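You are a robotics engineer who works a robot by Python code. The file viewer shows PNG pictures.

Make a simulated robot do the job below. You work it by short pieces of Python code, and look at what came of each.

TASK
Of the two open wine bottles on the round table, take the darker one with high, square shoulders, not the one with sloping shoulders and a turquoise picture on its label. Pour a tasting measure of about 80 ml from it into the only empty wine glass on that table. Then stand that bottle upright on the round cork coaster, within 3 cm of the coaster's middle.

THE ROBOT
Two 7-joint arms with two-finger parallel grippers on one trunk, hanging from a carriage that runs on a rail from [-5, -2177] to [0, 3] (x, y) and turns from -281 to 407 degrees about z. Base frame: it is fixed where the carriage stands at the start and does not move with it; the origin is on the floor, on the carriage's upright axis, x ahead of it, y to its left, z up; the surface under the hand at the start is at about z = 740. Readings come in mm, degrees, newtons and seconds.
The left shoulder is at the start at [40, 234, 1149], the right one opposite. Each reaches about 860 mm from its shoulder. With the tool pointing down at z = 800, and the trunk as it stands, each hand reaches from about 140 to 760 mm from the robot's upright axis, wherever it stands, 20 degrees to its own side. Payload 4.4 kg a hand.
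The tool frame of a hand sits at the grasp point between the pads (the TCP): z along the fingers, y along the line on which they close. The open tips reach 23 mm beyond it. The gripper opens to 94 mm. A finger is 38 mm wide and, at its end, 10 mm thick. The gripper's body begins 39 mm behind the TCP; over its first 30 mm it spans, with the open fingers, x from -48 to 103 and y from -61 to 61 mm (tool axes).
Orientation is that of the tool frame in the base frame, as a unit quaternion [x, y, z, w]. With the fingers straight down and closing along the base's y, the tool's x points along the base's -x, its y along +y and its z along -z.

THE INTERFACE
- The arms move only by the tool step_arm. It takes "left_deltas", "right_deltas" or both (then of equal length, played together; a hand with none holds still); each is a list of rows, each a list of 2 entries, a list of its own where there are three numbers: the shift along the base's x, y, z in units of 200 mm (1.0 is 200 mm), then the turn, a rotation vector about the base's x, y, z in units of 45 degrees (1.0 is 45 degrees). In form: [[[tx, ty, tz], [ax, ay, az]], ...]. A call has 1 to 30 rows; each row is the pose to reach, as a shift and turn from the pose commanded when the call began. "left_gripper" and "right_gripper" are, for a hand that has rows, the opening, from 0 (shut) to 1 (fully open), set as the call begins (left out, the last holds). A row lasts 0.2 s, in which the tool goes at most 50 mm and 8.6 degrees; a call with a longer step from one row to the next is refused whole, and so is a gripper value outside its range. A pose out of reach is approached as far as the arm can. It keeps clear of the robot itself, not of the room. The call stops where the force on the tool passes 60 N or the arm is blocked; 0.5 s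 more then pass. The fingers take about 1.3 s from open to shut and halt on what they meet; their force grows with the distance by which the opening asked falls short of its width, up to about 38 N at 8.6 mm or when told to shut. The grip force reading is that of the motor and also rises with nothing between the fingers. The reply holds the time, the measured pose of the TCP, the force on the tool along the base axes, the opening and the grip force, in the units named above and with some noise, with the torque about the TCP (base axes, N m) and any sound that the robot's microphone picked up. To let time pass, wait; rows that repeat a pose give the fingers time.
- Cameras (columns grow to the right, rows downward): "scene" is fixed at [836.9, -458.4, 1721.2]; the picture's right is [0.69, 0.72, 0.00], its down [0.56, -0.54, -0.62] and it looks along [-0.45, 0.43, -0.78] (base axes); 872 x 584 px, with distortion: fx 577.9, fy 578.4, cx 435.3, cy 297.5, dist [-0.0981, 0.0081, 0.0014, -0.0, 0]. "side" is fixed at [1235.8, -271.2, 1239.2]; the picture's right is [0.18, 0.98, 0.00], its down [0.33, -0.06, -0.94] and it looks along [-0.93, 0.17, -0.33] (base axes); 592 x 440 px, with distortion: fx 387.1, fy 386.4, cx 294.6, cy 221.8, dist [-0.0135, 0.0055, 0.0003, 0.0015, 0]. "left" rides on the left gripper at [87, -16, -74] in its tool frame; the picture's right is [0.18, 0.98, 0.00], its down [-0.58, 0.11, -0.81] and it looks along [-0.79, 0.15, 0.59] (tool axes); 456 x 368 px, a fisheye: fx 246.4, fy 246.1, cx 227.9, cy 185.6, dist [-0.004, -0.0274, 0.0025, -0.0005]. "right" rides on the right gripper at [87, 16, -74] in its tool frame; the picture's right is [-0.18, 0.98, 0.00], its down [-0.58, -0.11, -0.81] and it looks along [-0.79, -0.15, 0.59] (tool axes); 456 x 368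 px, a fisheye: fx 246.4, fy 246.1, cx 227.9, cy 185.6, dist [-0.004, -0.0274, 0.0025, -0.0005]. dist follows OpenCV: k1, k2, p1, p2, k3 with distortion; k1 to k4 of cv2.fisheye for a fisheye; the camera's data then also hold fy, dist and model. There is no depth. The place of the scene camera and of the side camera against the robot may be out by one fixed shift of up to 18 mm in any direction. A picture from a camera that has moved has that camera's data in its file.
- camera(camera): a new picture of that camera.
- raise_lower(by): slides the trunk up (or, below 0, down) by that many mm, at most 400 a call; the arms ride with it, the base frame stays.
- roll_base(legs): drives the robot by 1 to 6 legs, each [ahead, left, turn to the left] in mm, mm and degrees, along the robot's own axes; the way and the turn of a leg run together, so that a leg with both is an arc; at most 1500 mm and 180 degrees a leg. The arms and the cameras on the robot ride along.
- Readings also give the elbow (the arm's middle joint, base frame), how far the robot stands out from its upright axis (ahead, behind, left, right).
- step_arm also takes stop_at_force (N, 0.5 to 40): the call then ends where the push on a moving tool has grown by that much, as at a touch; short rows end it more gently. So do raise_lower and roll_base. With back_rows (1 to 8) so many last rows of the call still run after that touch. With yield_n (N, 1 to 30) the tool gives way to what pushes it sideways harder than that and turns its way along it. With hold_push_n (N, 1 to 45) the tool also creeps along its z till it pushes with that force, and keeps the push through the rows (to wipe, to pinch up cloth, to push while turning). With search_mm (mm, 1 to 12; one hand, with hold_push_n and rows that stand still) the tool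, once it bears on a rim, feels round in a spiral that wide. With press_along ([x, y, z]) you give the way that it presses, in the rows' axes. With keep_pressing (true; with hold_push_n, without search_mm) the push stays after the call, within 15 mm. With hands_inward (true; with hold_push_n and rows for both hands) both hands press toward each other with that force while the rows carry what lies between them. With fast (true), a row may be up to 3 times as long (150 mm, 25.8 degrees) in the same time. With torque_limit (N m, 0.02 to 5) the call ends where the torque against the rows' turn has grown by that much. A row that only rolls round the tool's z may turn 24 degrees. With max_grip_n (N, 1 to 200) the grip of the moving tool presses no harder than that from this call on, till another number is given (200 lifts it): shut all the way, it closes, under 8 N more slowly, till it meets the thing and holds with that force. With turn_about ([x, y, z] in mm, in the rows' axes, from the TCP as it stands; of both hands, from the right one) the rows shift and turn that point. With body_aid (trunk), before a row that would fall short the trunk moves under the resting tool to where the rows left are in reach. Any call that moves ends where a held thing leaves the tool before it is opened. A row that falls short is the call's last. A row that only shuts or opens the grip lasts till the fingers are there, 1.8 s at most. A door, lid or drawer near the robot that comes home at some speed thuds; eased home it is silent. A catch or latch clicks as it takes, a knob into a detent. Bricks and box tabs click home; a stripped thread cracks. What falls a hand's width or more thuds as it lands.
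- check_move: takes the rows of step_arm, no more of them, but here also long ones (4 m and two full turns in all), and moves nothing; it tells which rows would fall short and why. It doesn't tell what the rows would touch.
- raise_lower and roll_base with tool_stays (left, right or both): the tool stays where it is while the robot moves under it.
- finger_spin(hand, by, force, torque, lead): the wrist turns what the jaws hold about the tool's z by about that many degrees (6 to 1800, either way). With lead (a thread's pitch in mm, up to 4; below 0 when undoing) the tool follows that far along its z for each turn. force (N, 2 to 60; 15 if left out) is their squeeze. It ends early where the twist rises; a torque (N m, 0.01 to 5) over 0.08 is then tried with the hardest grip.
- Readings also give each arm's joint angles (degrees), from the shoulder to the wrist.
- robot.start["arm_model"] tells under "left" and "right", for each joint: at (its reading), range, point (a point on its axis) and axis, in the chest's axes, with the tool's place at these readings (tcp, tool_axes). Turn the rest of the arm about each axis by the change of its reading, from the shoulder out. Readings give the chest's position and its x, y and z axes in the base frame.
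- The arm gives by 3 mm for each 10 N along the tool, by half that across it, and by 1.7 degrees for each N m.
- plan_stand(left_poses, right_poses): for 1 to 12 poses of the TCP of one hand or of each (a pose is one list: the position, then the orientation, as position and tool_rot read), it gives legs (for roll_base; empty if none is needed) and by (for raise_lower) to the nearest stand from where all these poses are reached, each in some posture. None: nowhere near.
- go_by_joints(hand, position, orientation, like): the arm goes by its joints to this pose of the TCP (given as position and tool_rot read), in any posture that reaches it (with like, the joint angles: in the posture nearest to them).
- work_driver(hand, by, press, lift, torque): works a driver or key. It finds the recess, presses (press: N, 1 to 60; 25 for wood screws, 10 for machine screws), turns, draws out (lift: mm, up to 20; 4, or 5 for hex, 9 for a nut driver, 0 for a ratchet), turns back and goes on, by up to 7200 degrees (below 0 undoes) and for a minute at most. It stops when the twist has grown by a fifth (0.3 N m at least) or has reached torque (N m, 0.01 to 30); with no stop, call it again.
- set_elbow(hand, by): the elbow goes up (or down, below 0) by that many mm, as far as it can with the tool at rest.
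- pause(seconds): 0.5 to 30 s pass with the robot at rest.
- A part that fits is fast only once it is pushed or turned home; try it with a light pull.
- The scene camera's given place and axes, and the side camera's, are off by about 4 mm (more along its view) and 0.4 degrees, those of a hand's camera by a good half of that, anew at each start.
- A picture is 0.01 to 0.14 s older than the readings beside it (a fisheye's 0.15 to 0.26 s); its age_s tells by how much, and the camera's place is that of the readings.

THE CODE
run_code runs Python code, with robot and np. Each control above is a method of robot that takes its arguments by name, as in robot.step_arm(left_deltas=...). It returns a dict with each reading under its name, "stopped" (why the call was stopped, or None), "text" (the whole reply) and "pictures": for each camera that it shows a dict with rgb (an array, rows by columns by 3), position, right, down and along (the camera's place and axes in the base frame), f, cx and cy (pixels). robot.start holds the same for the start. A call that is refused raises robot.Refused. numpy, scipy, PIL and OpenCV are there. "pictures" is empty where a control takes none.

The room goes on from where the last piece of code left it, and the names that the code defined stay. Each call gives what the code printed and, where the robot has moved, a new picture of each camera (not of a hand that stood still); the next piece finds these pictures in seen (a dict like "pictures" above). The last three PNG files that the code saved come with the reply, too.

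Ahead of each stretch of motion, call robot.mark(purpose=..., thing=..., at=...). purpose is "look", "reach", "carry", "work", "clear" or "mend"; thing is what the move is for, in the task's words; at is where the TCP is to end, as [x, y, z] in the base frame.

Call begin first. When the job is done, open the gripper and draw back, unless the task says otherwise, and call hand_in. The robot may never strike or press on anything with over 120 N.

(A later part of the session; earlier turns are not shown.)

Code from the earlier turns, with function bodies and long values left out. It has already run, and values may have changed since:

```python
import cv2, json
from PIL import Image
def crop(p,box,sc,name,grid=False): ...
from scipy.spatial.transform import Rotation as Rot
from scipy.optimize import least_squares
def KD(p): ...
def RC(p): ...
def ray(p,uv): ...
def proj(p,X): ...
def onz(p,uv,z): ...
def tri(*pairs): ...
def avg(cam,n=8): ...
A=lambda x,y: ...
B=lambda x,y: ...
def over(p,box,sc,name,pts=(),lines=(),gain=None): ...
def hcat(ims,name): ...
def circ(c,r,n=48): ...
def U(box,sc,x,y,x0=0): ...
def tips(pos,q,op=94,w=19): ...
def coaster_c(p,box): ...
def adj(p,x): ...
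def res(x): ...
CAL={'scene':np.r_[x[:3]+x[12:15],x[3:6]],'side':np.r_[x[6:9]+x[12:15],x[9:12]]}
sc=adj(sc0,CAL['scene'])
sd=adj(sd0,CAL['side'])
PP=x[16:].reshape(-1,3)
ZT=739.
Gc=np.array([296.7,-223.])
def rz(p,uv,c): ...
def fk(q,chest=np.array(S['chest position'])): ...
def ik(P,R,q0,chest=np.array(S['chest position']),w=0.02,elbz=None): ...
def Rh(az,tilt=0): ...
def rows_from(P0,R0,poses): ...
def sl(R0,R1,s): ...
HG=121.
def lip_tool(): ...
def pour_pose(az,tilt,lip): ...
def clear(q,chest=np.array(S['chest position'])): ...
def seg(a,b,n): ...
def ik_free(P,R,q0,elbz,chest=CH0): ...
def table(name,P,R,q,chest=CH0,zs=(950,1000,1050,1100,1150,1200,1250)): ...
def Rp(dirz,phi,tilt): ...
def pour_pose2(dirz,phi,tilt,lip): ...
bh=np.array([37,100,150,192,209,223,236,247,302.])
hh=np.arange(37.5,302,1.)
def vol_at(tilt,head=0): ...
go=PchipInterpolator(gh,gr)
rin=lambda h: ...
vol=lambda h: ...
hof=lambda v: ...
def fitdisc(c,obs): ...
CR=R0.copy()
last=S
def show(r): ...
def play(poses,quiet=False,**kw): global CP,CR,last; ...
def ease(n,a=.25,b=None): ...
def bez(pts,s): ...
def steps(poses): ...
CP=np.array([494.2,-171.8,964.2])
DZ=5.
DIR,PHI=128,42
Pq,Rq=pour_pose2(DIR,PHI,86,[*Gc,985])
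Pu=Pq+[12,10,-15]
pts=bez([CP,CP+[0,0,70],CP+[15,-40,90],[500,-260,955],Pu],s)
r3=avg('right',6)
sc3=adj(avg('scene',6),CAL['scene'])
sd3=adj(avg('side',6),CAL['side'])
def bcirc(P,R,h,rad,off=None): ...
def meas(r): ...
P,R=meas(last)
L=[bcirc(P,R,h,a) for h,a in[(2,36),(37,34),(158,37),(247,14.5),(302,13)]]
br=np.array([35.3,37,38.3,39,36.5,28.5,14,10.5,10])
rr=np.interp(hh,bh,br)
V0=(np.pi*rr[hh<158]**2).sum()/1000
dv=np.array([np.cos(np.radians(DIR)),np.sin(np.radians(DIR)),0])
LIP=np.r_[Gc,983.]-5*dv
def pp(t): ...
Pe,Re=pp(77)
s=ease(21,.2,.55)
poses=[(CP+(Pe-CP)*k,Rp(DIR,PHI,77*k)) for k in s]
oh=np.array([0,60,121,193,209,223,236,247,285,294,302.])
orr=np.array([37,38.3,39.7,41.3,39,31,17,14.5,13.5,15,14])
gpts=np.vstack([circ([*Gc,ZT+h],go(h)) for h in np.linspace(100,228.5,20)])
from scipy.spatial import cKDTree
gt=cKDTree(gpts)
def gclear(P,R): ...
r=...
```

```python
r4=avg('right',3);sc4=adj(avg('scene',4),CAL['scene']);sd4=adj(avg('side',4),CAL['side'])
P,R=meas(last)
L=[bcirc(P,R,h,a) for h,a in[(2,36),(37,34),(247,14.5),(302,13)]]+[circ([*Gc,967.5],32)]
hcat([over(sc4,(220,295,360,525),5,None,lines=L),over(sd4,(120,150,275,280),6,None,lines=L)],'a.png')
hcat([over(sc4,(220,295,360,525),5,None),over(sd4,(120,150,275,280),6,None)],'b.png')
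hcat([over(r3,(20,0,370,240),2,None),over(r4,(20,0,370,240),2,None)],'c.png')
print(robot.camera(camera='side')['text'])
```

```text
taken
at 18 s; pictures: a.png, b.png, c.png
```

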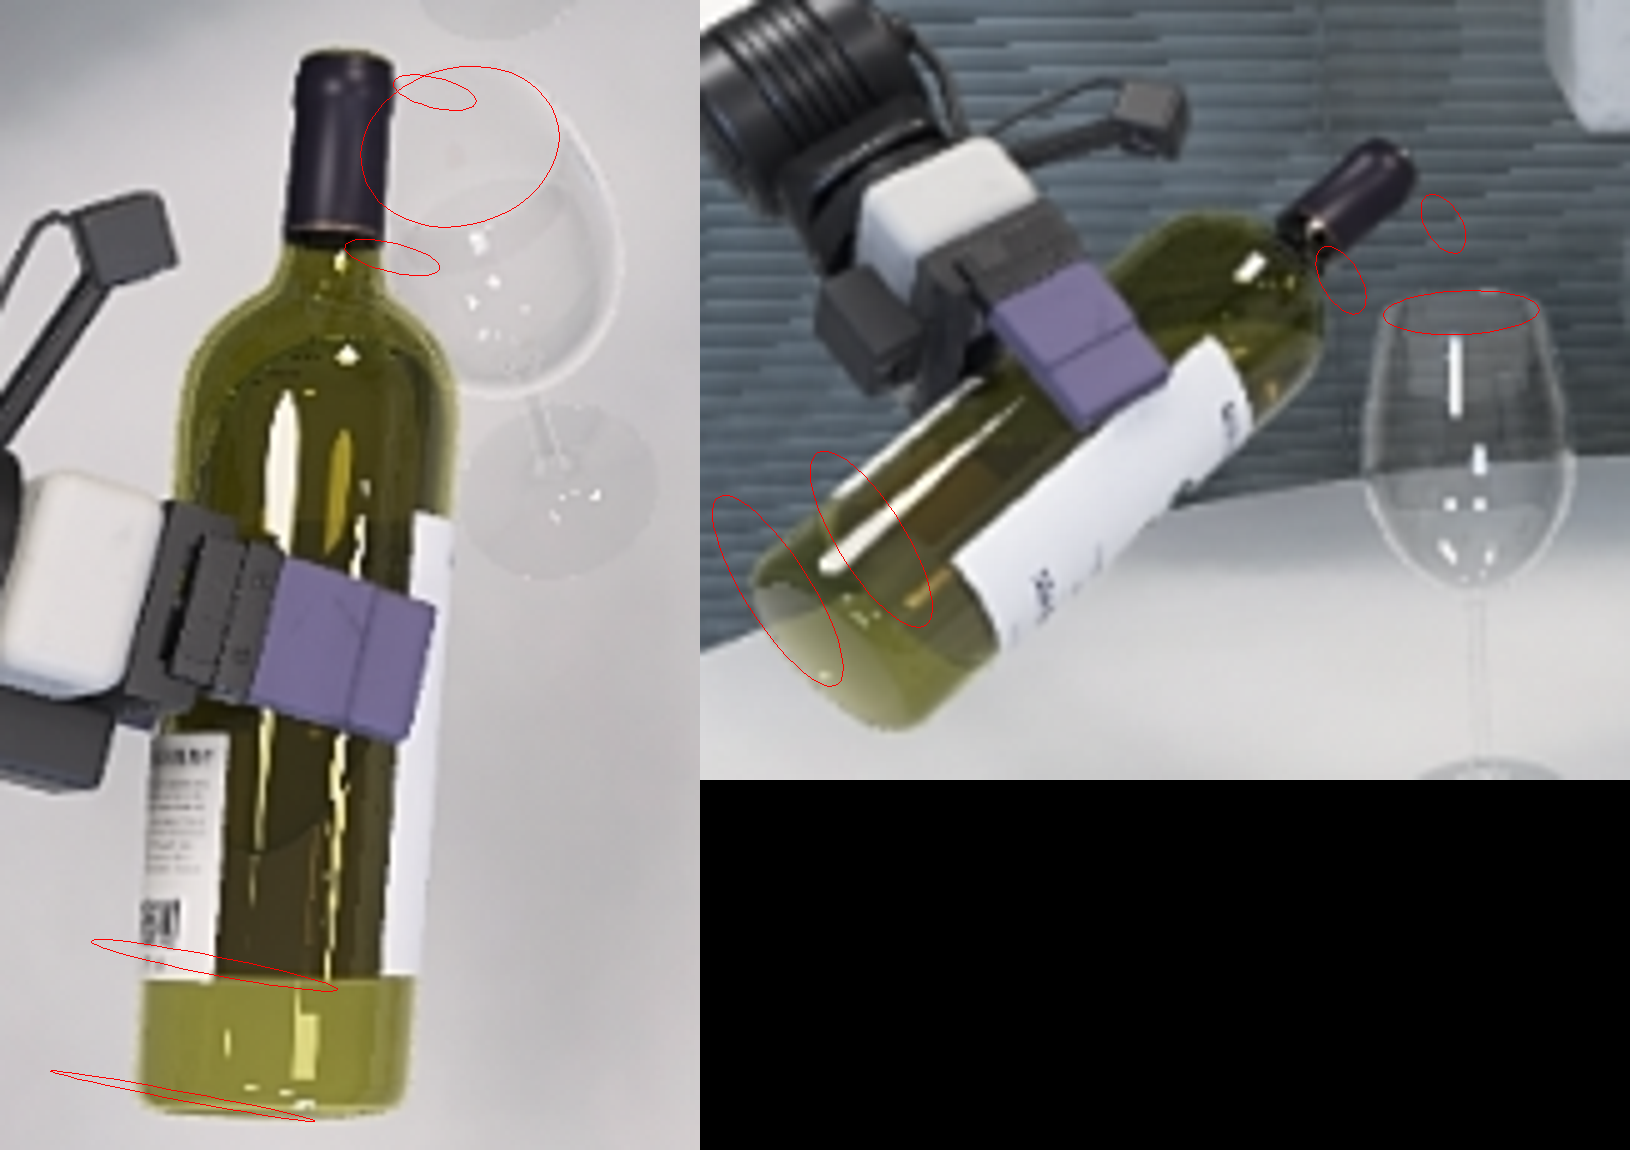

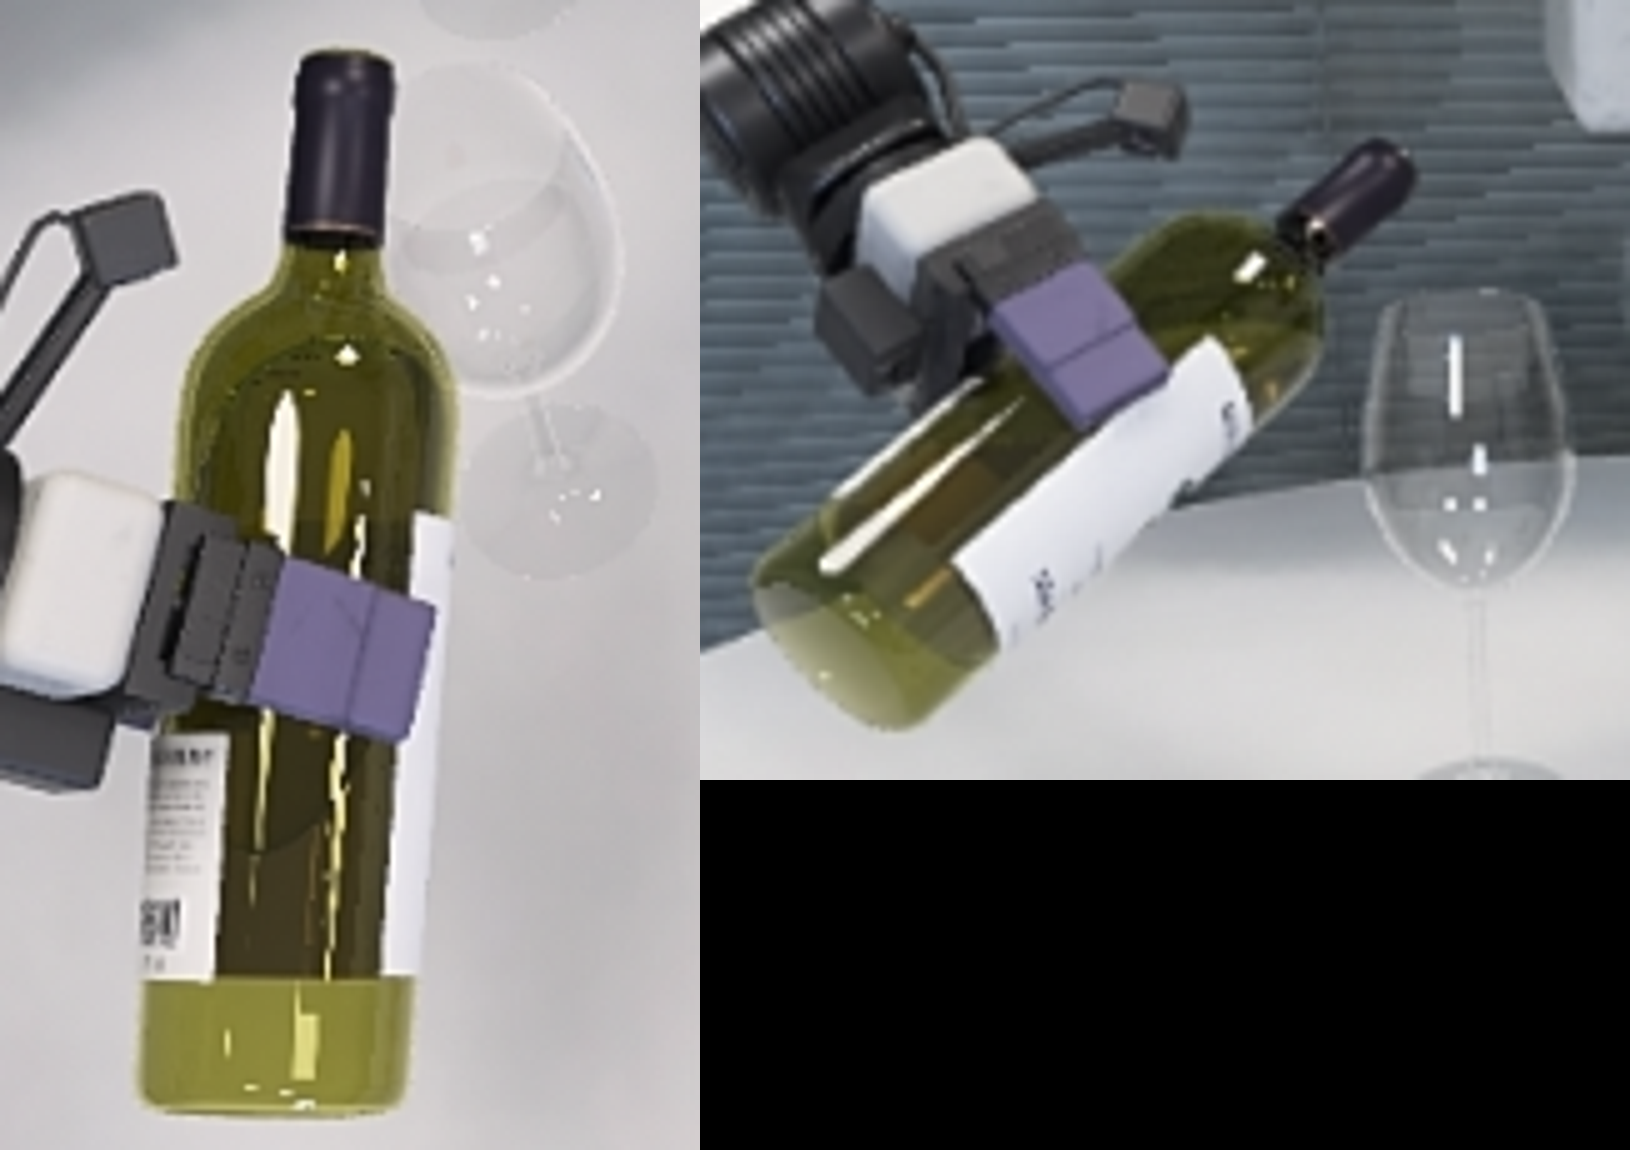

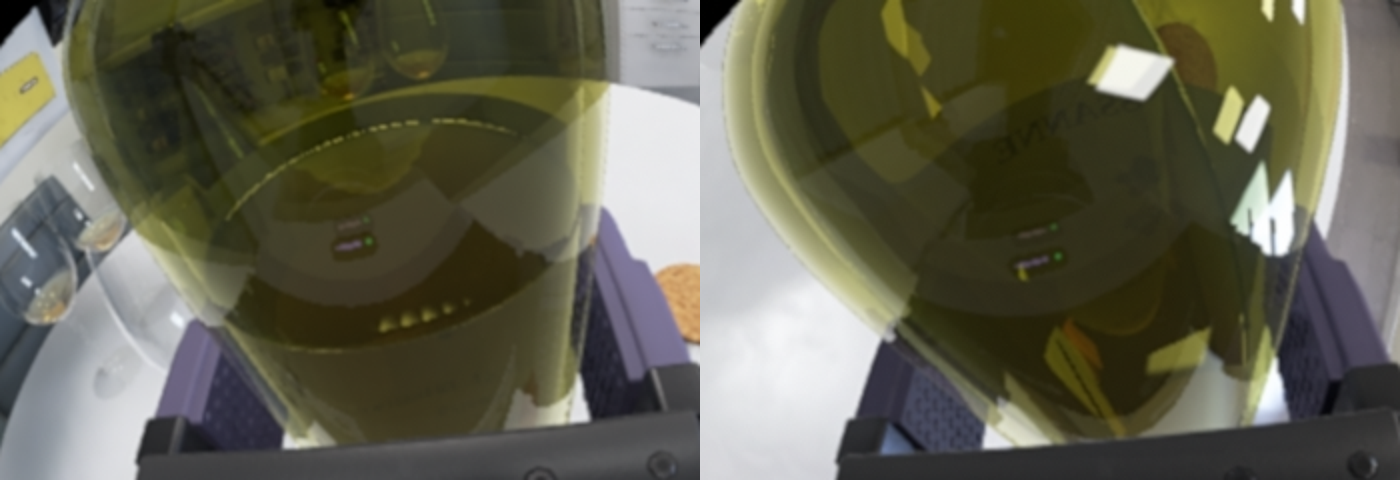

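```python
oh=np.array([0,1.5,5,60,121,185,197,209,223,231,238,247,284,288,298,301,302.]);orr=np.array([33,35.5,37,38.3,39.7,41.2,41,38.7,30.5,22,16.5,14.7,13.7,14.8,14.8,13.8,12.5])
poly=np.array([(0,0)]+list(zip(oh,orr))+[(302,0)])
def sdf(h,rad):
    Q=np.c_[h,rad];a=poly[:-1];b=poly[1:];ab=b-a
    t=np.clip(((Q[:,None]-a)*ab).sum(2)/(ab*ab).sum(1),0,1);d=np.linalg.norm(Q[:,None]-a-t[...,None]*ab,axis=2).min(1)
    ins=(h>0)&(h<302)&(rad<np.interp(h,oh,orr));return np.where(ins,-d,d)
def raysd(o,d,base,ax):
    t0=(base+150*ax-o)@d;t=t0+np.arange(-170,170,1.);X=o+t[:,None]*d-base;h=X@ax;return sdf(h,np.linalg.norm(X-h[:,None]*ax,axis=1)).min()
def axv(az,t): return np.array([np.cos(np.radians(az))*np.sin(np.radians(t)),np.sin(np.radians(az))*np.sin(np.radians(t)),np.cos(np.radians(t))])
def fitb(obs,base,ax):
    rays=[(p['position'],d) for p,uv in obs for d in ray(p,uv)]
    e1=np.cross(ax,[1,0,0.]);e1/=np.linalg.norm(e1);e2=np.cross(ax,e1)
    def un(x):
        a=ax+e1*x[3]/150+e2*x[4]/150;a/=np.linalg.norm(a);return base+150*ax+x[:3]-150*a,a
    o=least_squares(lambda x:[raysd(o_,d,*un(x)) for o_,d in rays],np.zeros(5),loss='soft_l1',diff_step=None,x_scale=1.)
    return *un(o.x),o.fun
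us=[U((220,295),5,*a) for a in[(345,47),(293,95),(397,90),(286,210),(386,210),(180,400),(459,400),(173,480),(458,480),(141,1000),(416,1000),(138,1080),(411,1080),(270,1119),(215,322),(425,322)]]
vs=[U((120,150),6,*a,700) for a in[(1408,149),(1320,180),(1375,222),(1345,152),(1405,197),(1140,245),(1290,390),(800,527),(960,692),(770,650),(830,705),(900,437),(1200,470)]]
base,ax,f=fitb([(sc4,us),(sd4,vs)],P+R@[-HG,0,DZ],R[:,0]);print(f.round(1))
def rep(base,ax,P,R):
    a=R.T@ax;b=R.T@(base-P)
    print('mouth',(base+302*ax).round(1),'tilt',np.degrees(np.arccos(ax[2])).round(2),'az',np.degrees(np.arctan2(ax[1],ax[0])).round(1),'| tool: pivot',np.degrees(np.arctan2(-a[2],a[0])).round(2),'side',np.degrees(np.arcsin(a[1])).round(2),'h140',(b+140*a).round(1),'mouth',(b+302*a).round(1));return b,a
bt,at=rep(base,ax,P,R)
def bpose(dirz,phi,tilt,lip):
    # frame of the bottle in the tool
    y=np.array([0,1.,0]);y=y-at*(y@at);y/=np.linalg.norm(y);F=np.c_[at,y,np.cross(at,y)]
    Rb=Rp(dirz,phi,tilt);Rt=Rb@F.T
    lt=bt+F@[302,-12*np.cos(np.radians(phi)),12*np.sin(np.radians(phi))]
    return np.array(lip)-Rt@lt,Rt
qn=np.array(last['right_joint angles'])
for dz in(135,142,150):
  for ph in(15,22,30):
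    q=qn.copy();out=[]
    keys=[(CP,CR),bpose(dz,ph,79,LIP+[0,0,8]),bpose(dz,ph,89,LIP)]
    for a,b in zip(keys[:-1],keys[1:]):
        for P_,R_ in seg(a,b,8):q,e=ik(P_,R_,q)
        out.append((q.round().tolist(),round(float(e),1),float(fk(q)[2][3][2].round())))
    print(dz,ph,out)
```

```text
[ 1.1  0.7  0.3  0.2  0.1 -0.8 -0.6 -0.7 -0.2 -0.1 -0.1 -0.4  0.2 -1.2 -0.1 -1.3  1.7 -1.4  0.  -0.2 -0.3 -3.5 -1.6  0.   0.3  2.   0.8  0.7 -1.9]
mouth [ 292.8 -249.1 1031.2] tilt 68.39 az 135.9 | tool: pivot 11.41 side 1.34 h140 [18.4  2.   4.7] mouth [177.1   5.8 -27.3]
135 15 [([92.0, 95.0, -118.0, 129.0, -89.0, -3.0, -101.0], 0.1, 1134.0), ([77.0, 96.0, -101.0, 132.0, -57.0, -6.0, -140.0], 0.0, 1145.0)]
135 22 [([79.0, 95.0, -102.0, 130.0, -105.0, 5.0, -83.0], 0.0, 1142.0), ([92.0, 97.0, -111.0, 133.0, -132.0, 9.0, -64.0], 0.0, 1137.0)]
135 30 [([78.0, 94.0, -97.0, 130.0, -99.0, 16.0, -88.0], 0.0, 1144.0), ([81.0, 95.0, -96.0, 133.0, -118.0, 18.0, -76.0], 0.0, 1146.0)]
142 15 [([124.0, 93.0, -147.0, 126.0, -18.0, 6.0, -172.0], 6.6, 1127.0), ([127.0, 94.0, -147.0, 128.0, -27.0, 3.0, -172.0], 0.9, 1121.0)]
142 22 [([78.0, 91.0, -100.0, 126.0, -56.0, 9.0, -133.0], 0.0, 1138.0), ([78.0, 92.0, -96.0, 129.0, -87.0, 7.0, -110.0], 0.0, 1142.0)]
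142 30 [([78.0, 90.0, -96.0, 126.0, -80.0, 18.0, -109.0], 0.0, 1139.0), ([80.0, 92.0, -94.0, 130.0, -98.0, 18.0, -98.0], 0.0, 1143.0)]
150 15 [([31.0, 85.0, -52.0, 121.0, -20.0, 14.0, -172.0], 0.1, 1111.0), ([10.0, 85.0, -28.0, 124.0, -28.0, 12.0, -172.0], 0.0, 1109.0)]
150 22 [([74.0, 86.0, -94.0, 122.0, -41.0, 15.0, -150.0], 0.0, 1131.0), ([77.0, 88.0, -94.0, 125.0, -52.0, 12.0, -146.0], 0.0, 1136.0)]
150 30 [([78.0, 85.0, -94.0, 122.0, -65.0, 23.0, -126.0], 0.0, 1134.0), ([80.0, 87.0, -94.0, 126.0, -78.0, 20.0, -120.0], 0.0, 1138.0)]
at 18 s; pictures: none, as the robot has not moved
```

```python
DIR,PHI=136,32
dv=np.array([np.cos(np.radians(DIR)),np.sin(np.radians(DIR)),0]);LIP=np.r_[Gc,983.]-5*dv
def pp(t): return bpose(DIR,PHI,t,LIP+[0,0,1.6*max(0,84-t)])
def bring(base,ax,h,rad):
    e1=np.cross(ax,[1,0,0.]);e1/=np.linalg.norm(e1);e2=np.cross(ax,e1);t=np.linspace(0,2*np.pi,49)[:,None]
    return base+h*ax+rad*(np.cos(t)*e1+np.sin(t)*e2)
def bcirc(P,R,h,rad): return bring(P+R@bt,R@at,h,rad)
Pe,Re=pp(80);s=ease(10,.3,.5);poses=[(CP+(Pe-CP)*k,sl(CR,Re,k)) for k in s];print(steps(poses),[float(gclear(*p)) for p in poses])
print(robot.check_move(right_deltas=rows_from(CP,CR,poses+[pp(t) for t in(82,84,88,92)]))['text'])
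robot.mark(purpose='work',thing='the darker wine bottle: pour about 80 ml into the empty wine glass',at=pp(87)[0].round(1).tolist())
if min(gclear(*p) for p in poses)>10: r=play(poses)
r5=avg('right',3);sc5=adj(avg('scene',4),CAL['scene']);sd5=adj(avg('side',4),CAL['side'])
P,R=meas(last)
L=[bcirc(P,R,h,a) for h,a in[(2,36),(247,14.7),(301,13.8)]]+[circ([*Gc,967.5],32)]
hcat([over(sc5,(230,290,370,530),5,None,lines=L),over(sd5,(120,150,275,280),6,None,lines=L)],'a.png')
hcat([over(r4,(20,0,370,240),2,None),over(r5,(20,0,370,240),2,None)],'c.png')
```

```text
(np.float64(3.7), np.float64(2.3)) [38.8, 36.7, 33.2, 29.0, 24.9, 21.3, 18.5, 16.5, 15.3, 15.0]
every row is in reach
t 20.0 stop None pos [424.9, -354.9, 973.7] cmd [ 423.6 -356.5  973.1] roterr [ 0.08 -0.09 -0.08]
  F [0.2, -0.3, -10.6] T [0.04, 0.2, 0.0] open 79.3 38.5 q [77.4, 93.1, -94.7, 129.4, -97.3, 19.1, -90.7] elb [49.8, -609.1, 1141.7] chest [-0.2, 1.2, 1148.4]
at 21 s; pictures: scene, right, side, a.png, c.png
```

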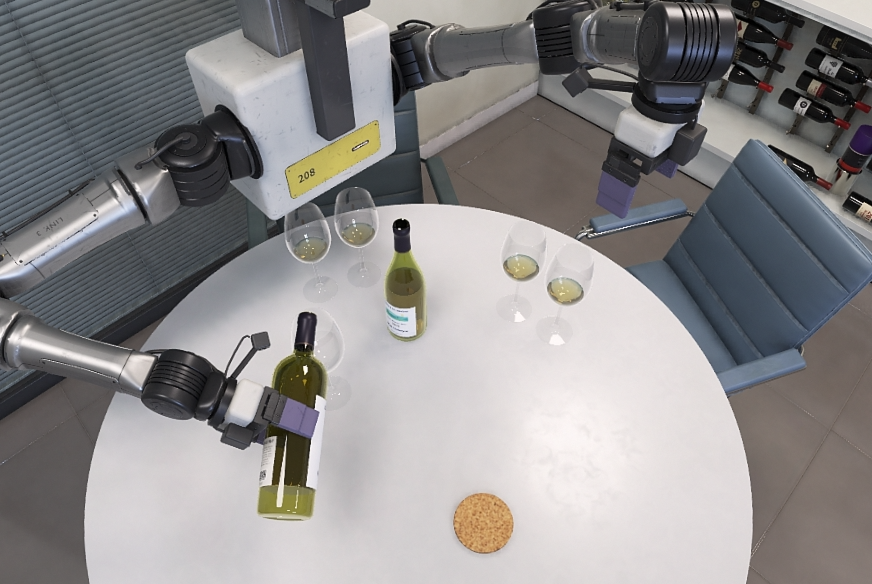

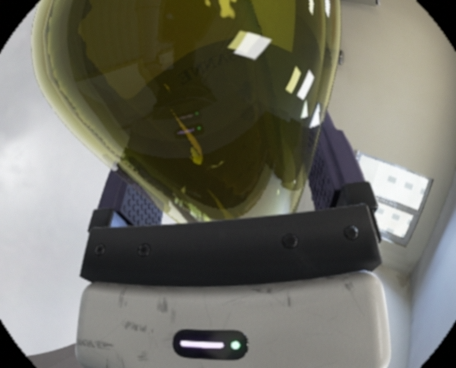

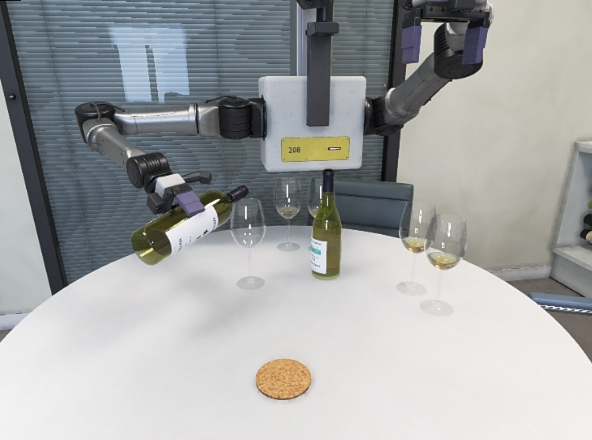

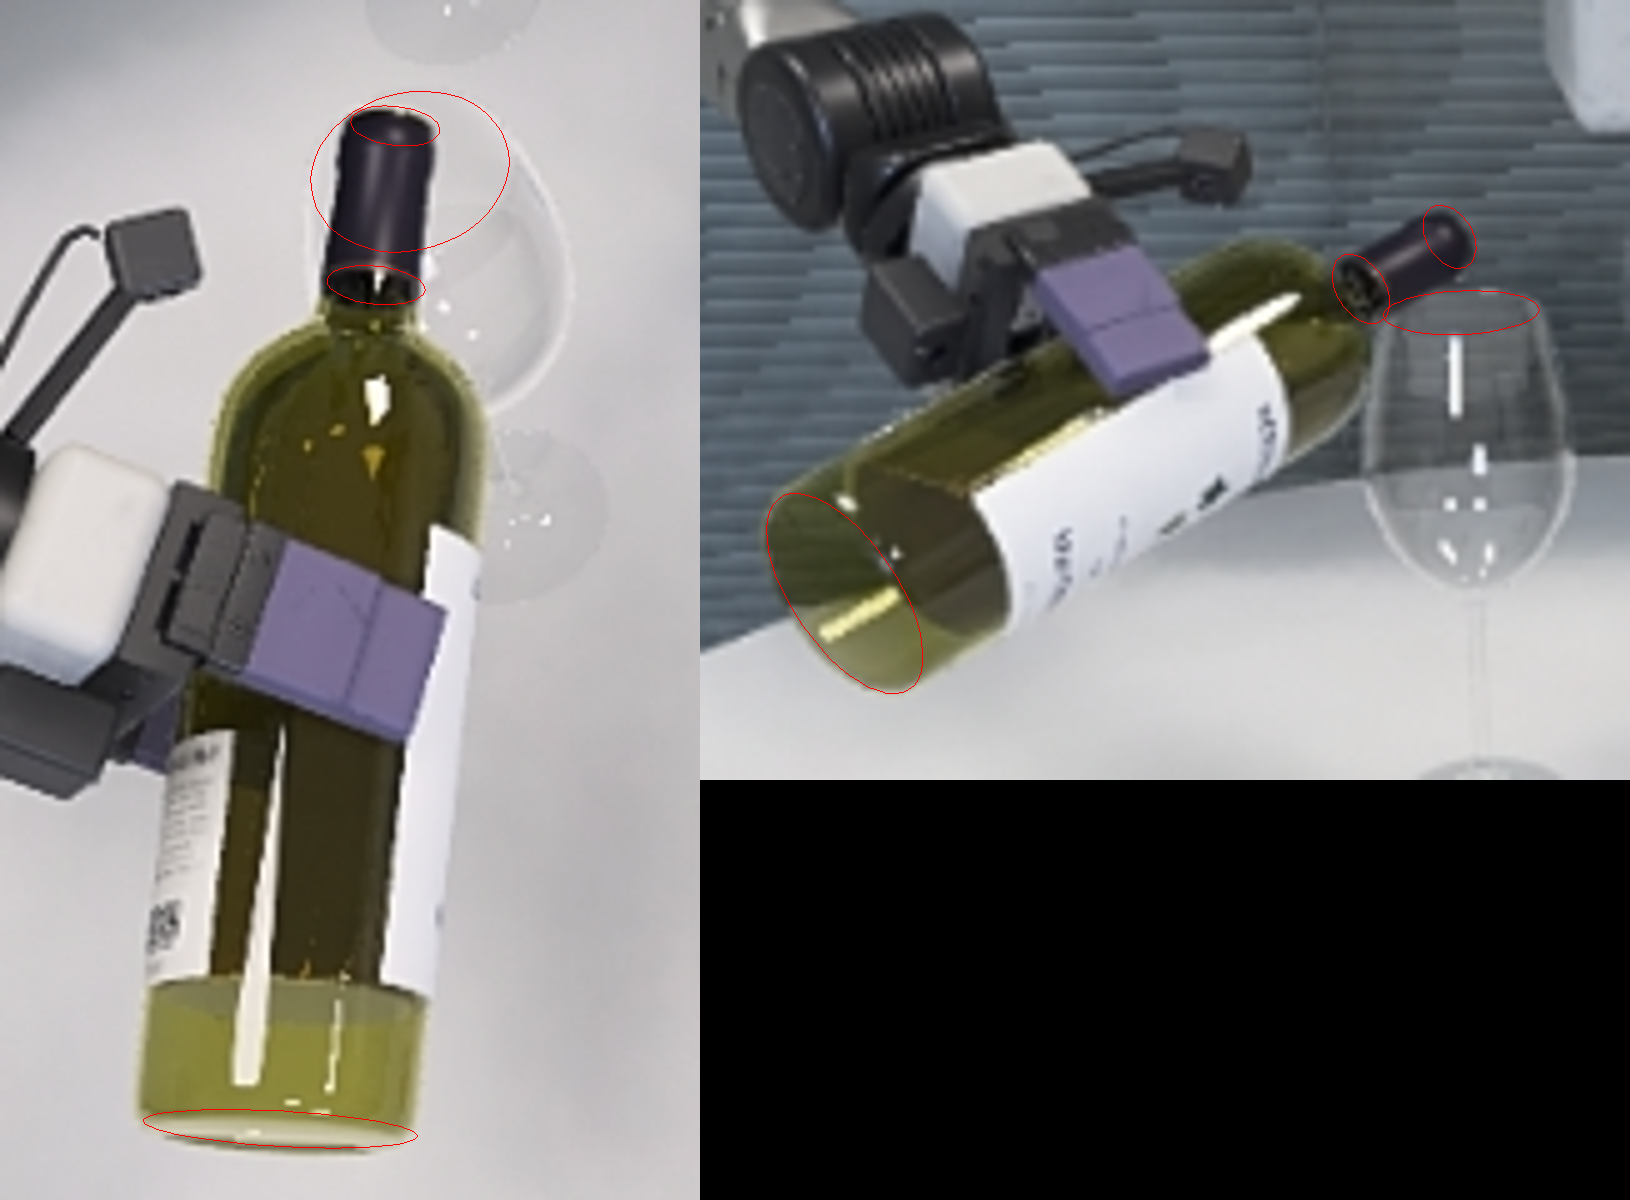

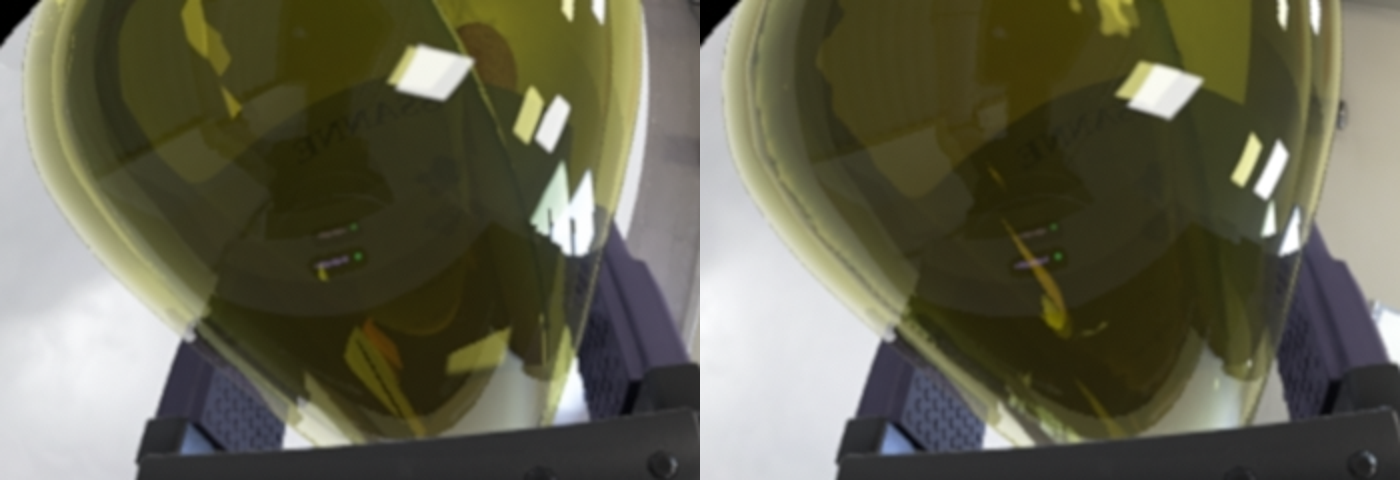

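```python
import time
def hullmask(p,box,rings,ss=8):
    m=np.zeros(((box[3]-box[1])*ss,(box[2]-box[0])*ss),np.uint8)
    u=(proj(p,np.vstack(rings))-box[:2]+.5)*ss-.5
    cv2.fillConvexPoly(m,cv2.convexHull(np.round(u).astype(np.int32)),1)
    return m.reshape(box[3]-box[1],ss,box[2]-box[0],ss).mean((1,3))
HS=np.arange(100,160,.25)
def masks(p,box,c): return np.array([hullmask(p,box,[circ([*c,ZT+k],rin(k),32) for k in np.linspace(99.5,h,8)]) for h in HS])
BX={'scene':(290,325,350,380),'side':(228,218,270,253)}
MK={'scene':masks(sc,BX['scene'],Gc),'side':masks(sd,BX['side'],Gc+[0,.4])}
occ=np.zeros(MK['scene'].shape[1:])
for t in(80,84,88):
    for a,b in zip(range(4,16),range(5,17)):
        occ=np.maximum(occ,hullmask(sc,BX['scene'],[bcirc(*pp(t),oh[a],orr[a]+2),bcirc(*pp(t),oh[b],orr[b]+2)]))
VIS={'scene':(occ<.01)*1.,'side':np.ones(MK['side'].shape[1:])}
cut=lambda a,b:a[b[1]:b[3],b[0]:b[2]].astype(float)
REF={'scene':cut(sc5['rgbf'],BX['scene']),'side':cut(sd5['rgbf'],BX['side'])}
NB={'scene':(350,340,380,390),'side':(205,250,236,275)};NR={'scene':cut(sc5['rgbf'],NB['scene']).mean((0,1)),'side':cut(sd5['rgbf'],NB['side']).mean((0,1))}
def chg(a,ref):
    d=a-ref;m=np.sqrt((d.mean(2)/2)**2+((d[...,0]+d[...,1])/2-d[...,2])**2+(d[...,1]-d[...,0])**2);return np.clip((m-5)/8,0,1)
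def gauge(cam,rgb):
    a=cut(rgb,BX[cam])*NR[cam]/cut(rgb,NB[cam]).mean((0,1))
    s=(MK[cam]*((2*chg(a,REF[cam])-1)*VIS[cam])).sum((1,2));i=s.argmax()
    return (float(vol(HS[i])) if s[i]>2 else 0.)
for cam in('scene','side'):
    t0=time.time();rgb=seen[cam]['rgb'];print(cam,gauge(cam,rgb),time.time()-t0,(cut(rgb,BX[cam])-REF[cam]).std(),chg(cut(rgb,BX[cam]),REF[cam]).mean())
# test on a filled glass
bx=(540,270,592,310);M=masks(sc,bx,PP[5][:2]);a=cut(seen['scene']['rgb'],bx);C=chg(a,a[1:4,20:30].mean((0,1)));s=(M*(2*C-1)).sum((1,2));print(HS[s.argmax()],vol(HS[s.argmax()]))
bx=(498,246,545,285);M=masks(sc,bx,PP[4][:2]);a=cut(seen['scene']['rgb'],bx);C=chg(a,a[1:4,22:32].mean((0,1)));s=(M*(2*C-1)).sum((1,2));print(HS[s.argmax()],vol(HS[s.argmax()]))
i=np.searchsorted(HS,134)
hcat([Image.fromarray((np.dstack([MK[c_][i],VIS[c_]*.5,MK[c_][50]])*255).astype(np.uint8)).resize((480,440),0) for c_ in BX]+[Image.fromarray((C*255).astype(np.uint8)).resize((470,390),0)],'a.png')
```

```text
scene 0.0 0.0029752254486083984 1.182260161623172 0.0004968179633613093
side 0.0 0.0012297630310058594 0.8487960962837731 0.0
130.0 63.491998180833896
131.25 68.64462730947184
at 21 s; pictures: a.png
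```

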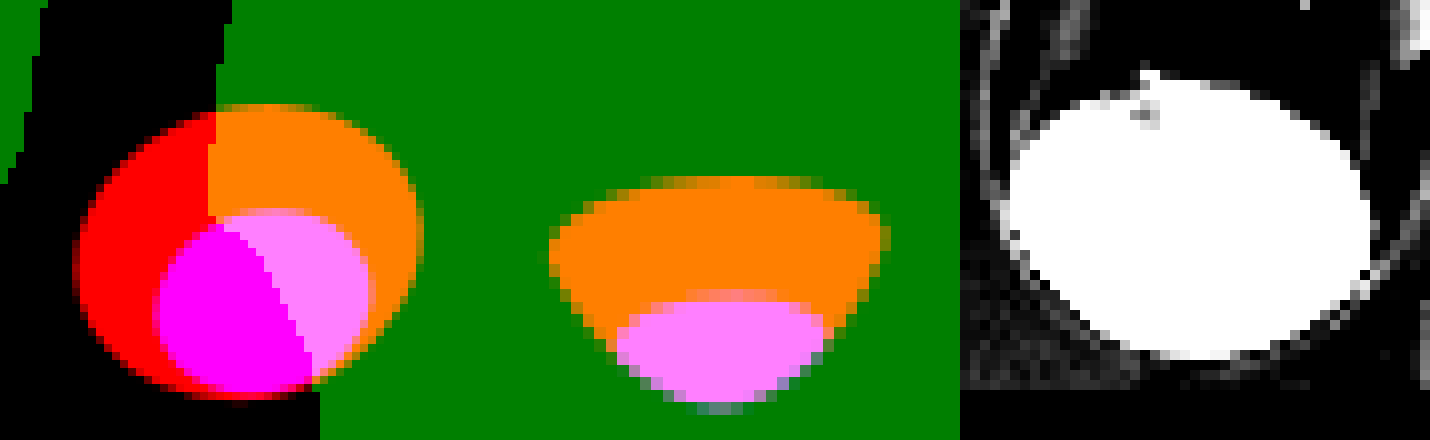

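```python
TILT=80.;LOG=[];PICS=[];TARGET=81.
def tilt_to(t,n=1,hold=0,tail=0):
    global TILT
    ts=[TILT]*hold+list(TILT+(t-TILT)*(ease(n,.25,.5) if n>1 else np.ones(1)))+[t]*tail
    r=play([pp(a) for a in ts],quiet=True);TILT=t
    v=[gauge(c_,r['pictures'][c_]['rgb']) for c_ in('scene','side')]
    LOG.append((r['t'],t,*v));PICS.append(r['pictures']);print(np.round(LOG[-1],1),r['right_force'],r['right_wrist_torque'],{k:r[k] for k in r if 'sound' in k or 'heard' in k or k=='right_mean force'})
    return r
def state():
    V=np.mean(LOG[-1][2:]);
    if len(LOG)<2:return V,V/.6,1.3
    dt=LOG[-1][0]-LOG[-2][0];return V,max(0,(V-np.mean(LOG[-2][2:]))/dt),dt
def strip(name,ps):
    a=[over(adj(p['scene'],CAL['scene']),(280,300,355,385),4,None) for p in ps];b=[over(adj(p['side'],CAL['side']),(215,178,275,258),5,None) for p in ps]
    o=Image.new('RGB',(300*len(ps),740))
    for i in range(len(ps)):o.paste(a[i],(300*i,0));o.paste(b[i],(300*i,340))
    o.save(name)
done=False
r=tilt_to(85.0,7)
for it in range(5):
    V,rate,dt=state()
    if r['stopped'] or V+rate*1.4>TARGET-5 or (V>8 and V+rate*5>TARGET): tilt_to(80,3,tail=2);done=True;break
    if V>8 or TILT>86.4: break
    r=tilt_to(TILT+.5,1)
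strip('a.png',PICS[-5:])
```

```text
Traceback (most recent call last):
  File "code23", line 20, in <module>
    r=tilt_to(85.0,7)
  File "code23", line 7, in tilt_to
    v=[gauge(c_,r['pictures'][c_]['rgb']) for c_ in('scene','side')]
                ~~~~~~~~~~~~~^^^^
KeyError: 'scene'
at 23 s; pictures: scene, right, side
```

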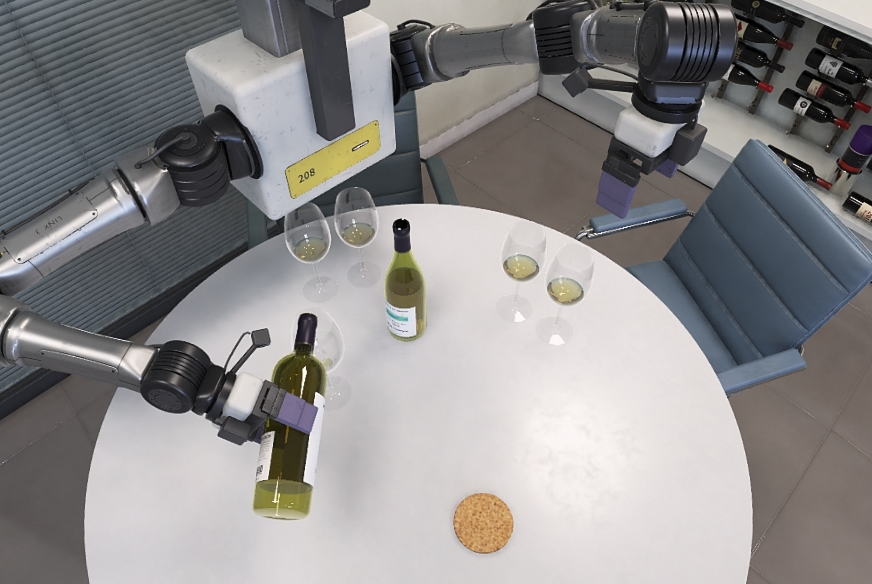

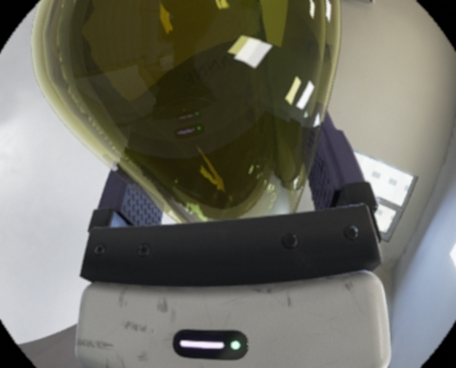

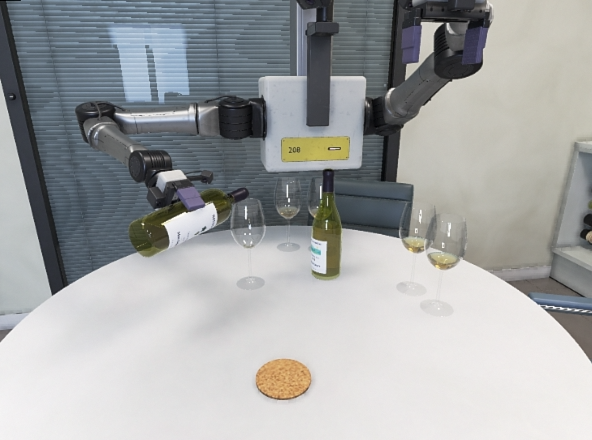

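```python
def look(t):
    ps={c_:robot.camera(camera=c_)['pictures'][c_] for c_ in('scene','side')}
    v=[gauge(c_,ps[c_]['rgb']) for c_ in('scene','side')]
    LOG.append((t,TILT,*v));PICS.append(ps);print(np.round(LOG[-1],1))
def tilt_to(t,n=1,hold=0,tail=0):
    global TILT
    ts=[TILT]*hold+list(TILT+(t-TILT)*(ease(n,.25,.5) if n>1 else np.ones(1)))+[t]*tail
    r=play([pp(a) for a in ts],quiet=True);TILT=t;look(r['t'])
    print('   ',r['right_force'],r['right_wrist_torque'],round(float(np.degrees(np.arccos((meas(r)[1]@at)[2]))),2),{k:r[k] for k in r if 'sound' in k or 'heard' in k or k=='right_mean force'})
    return r
try:
    LOG.append((23.,85.,gauge('scene',seen['scene']['rgb']),gauge('side',seen['side']['rgb'])));PICS.append(dict(seen));print(LOG[-1])
    look(25.3)
    for it in range(4):
        V,rate,dt=state()
        if last['stopped'] or V+rate*5>TARGET: tilt_to(80,3,tail=2);done=True;break
        if V>8 or TILT>86.4: break
        r=tilt_to(TILT+.5,1)
except Exception as e:
    print('ERR',repr(e));play([pp(83),pp(81),pp(80)]);TILT=80.
strip('a.png',PICS[-5:])
```

```text
(23.0, 85.0, 2.6211823038339164, 2.6211823038339164)
[25.3 85.  15.4 21.6]
at 26 s; pictures: a.png
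```

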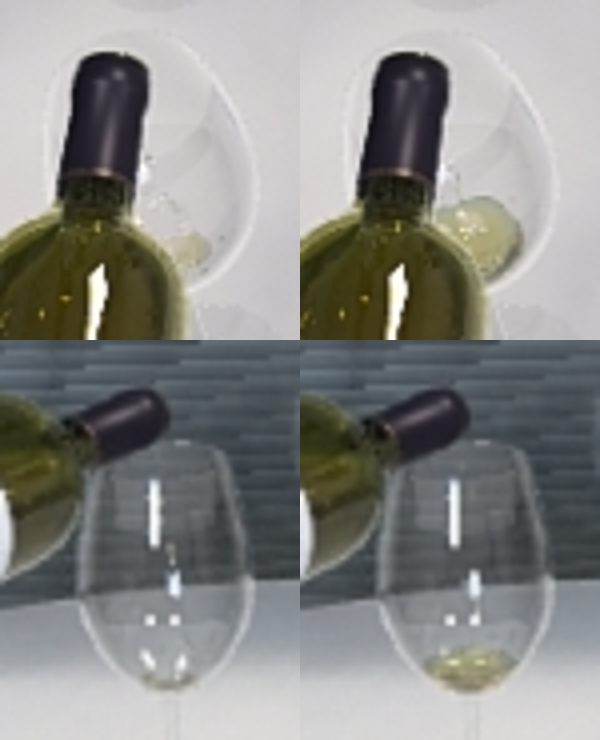

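```python
try:
    LOG[-1]=(25.2,*LOG[-1][1:]);look(28.3)
    for it in range(10):
        V,rate,dt=state();rate=max(rate,1.);lag=1.5
        rem=(TARGET-V)/rate-lag
        if last['stopped'] or rem<2.0:
            hold=int(np.clip(round(rem/.2),0,9));print('stop',V,rate,hold)
            tilt_to(79,4,hold=0 if last['stopped'] else hold,tail=4);done=True;break
        d=float(np.clip(rate*2/42+.08*(5.5-rate),-.5,.5))
        if V>60:d=min(d,.25)
        r=tilt_to(min(TILT+d,88),1)
    else: tilt_to(79,4,tail=4)
except Exception as e:
    print('ERR',repr(e));play([pp(83),pp(81),pp(79)]);TILT=79.
strip('a.png',PICS[-5:])
```

```text
[28.3 85.  20.4 24.1]
[31.1 85.4 21.6 29.6]
    [-0.3, 0.7, -10.3] [0.06, 0.14, -0.01] 85.12 {}
[33.2 85.8 27.5 38. ]
    [0.8, -0.3, -10.3] [0.04, 0.15, 0.02] 85.6 {}
[35.2 86.1 45.5 53.7]
    [0.6, -0.5, -10.8] [0.03, 0.14, -0.01] 85.9 {}
[37.  86.3 53.7 63.5]
    [-0.8, 0.4, -9.9] [0.04, 0.17, -0.01] 86.15 {}
[39.1 86.6 65.5 76.1]
    [-0.2, 0.0, -9.6] [0.02, 0.17, -0.02] 86.4 {}
stop 70.83732919688163 5.82610826593131 1
[42.3 79.  82.8 81.7]
    [0.4, 0.3, -10.4] [0.06, 0.17, 0.01] 79.0 {'right_mean force': [-0.03, 0.21, -9.93]}
at 43 s; pictures: scene, right, side, a.png
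```

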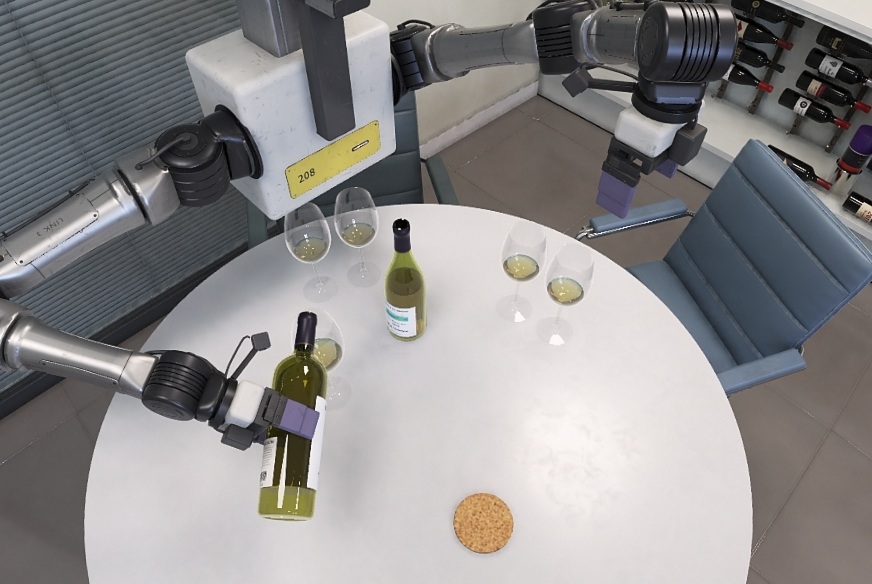

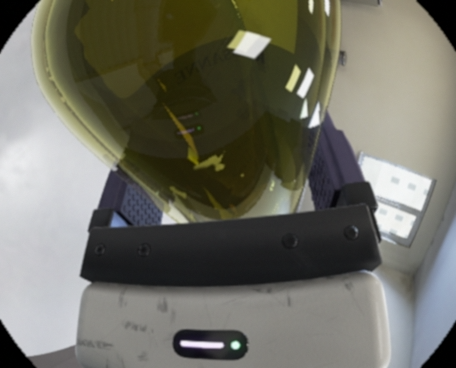

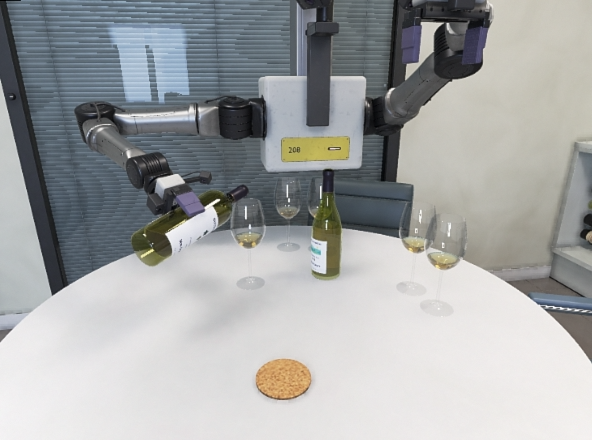

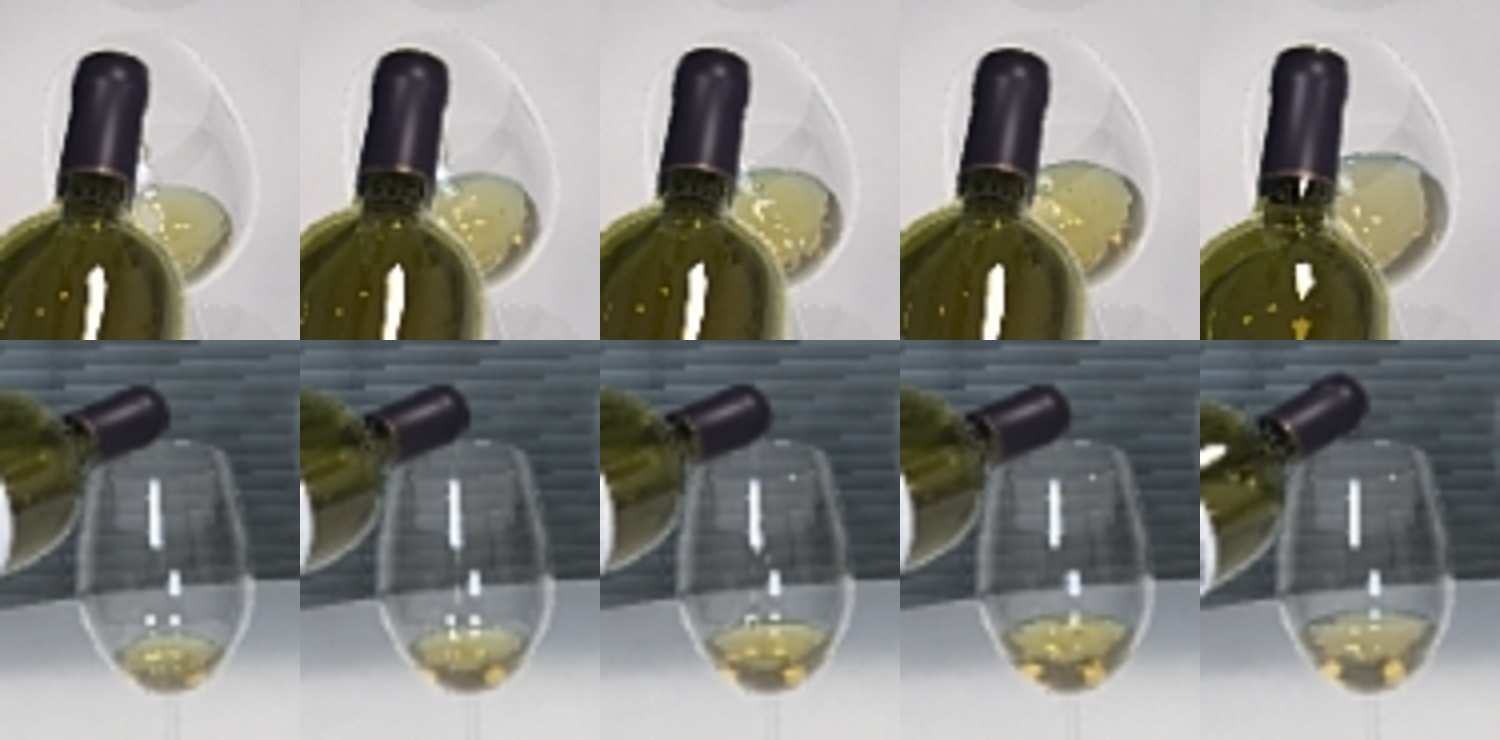

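```python
sc6=adj(avg('scene',8),CAL['scene']);sd6=adj(avg('side',8),CAL['side'])
print(gauge('scene',sc6['rgbf']),gauge('side',sd6['rgbf']))
L=[circ([*Gc,ZT+hof(80)],rin(hof(80)))]
prof=[np.array([[*(Gc+s_*np.array([0.05,1])*rin(h)),ZT+h] for h in np.linspace(99.5,150,30)]) for s_ in(1,-1)]
hcat([over(sc6,(300,325,350,378),15,None,lines=L),over(sd6,(226,218,272,256),18,None,lines=L+prof)],'a.png')
hcat([over(sc6,(300,325,350,378),15,None),over(sd6,(226,218,272,256),18,None)],'b.png')
```

```text
82.8217055101047 81.69282695102635
at 43 s; pictures: a.png, b.png
```

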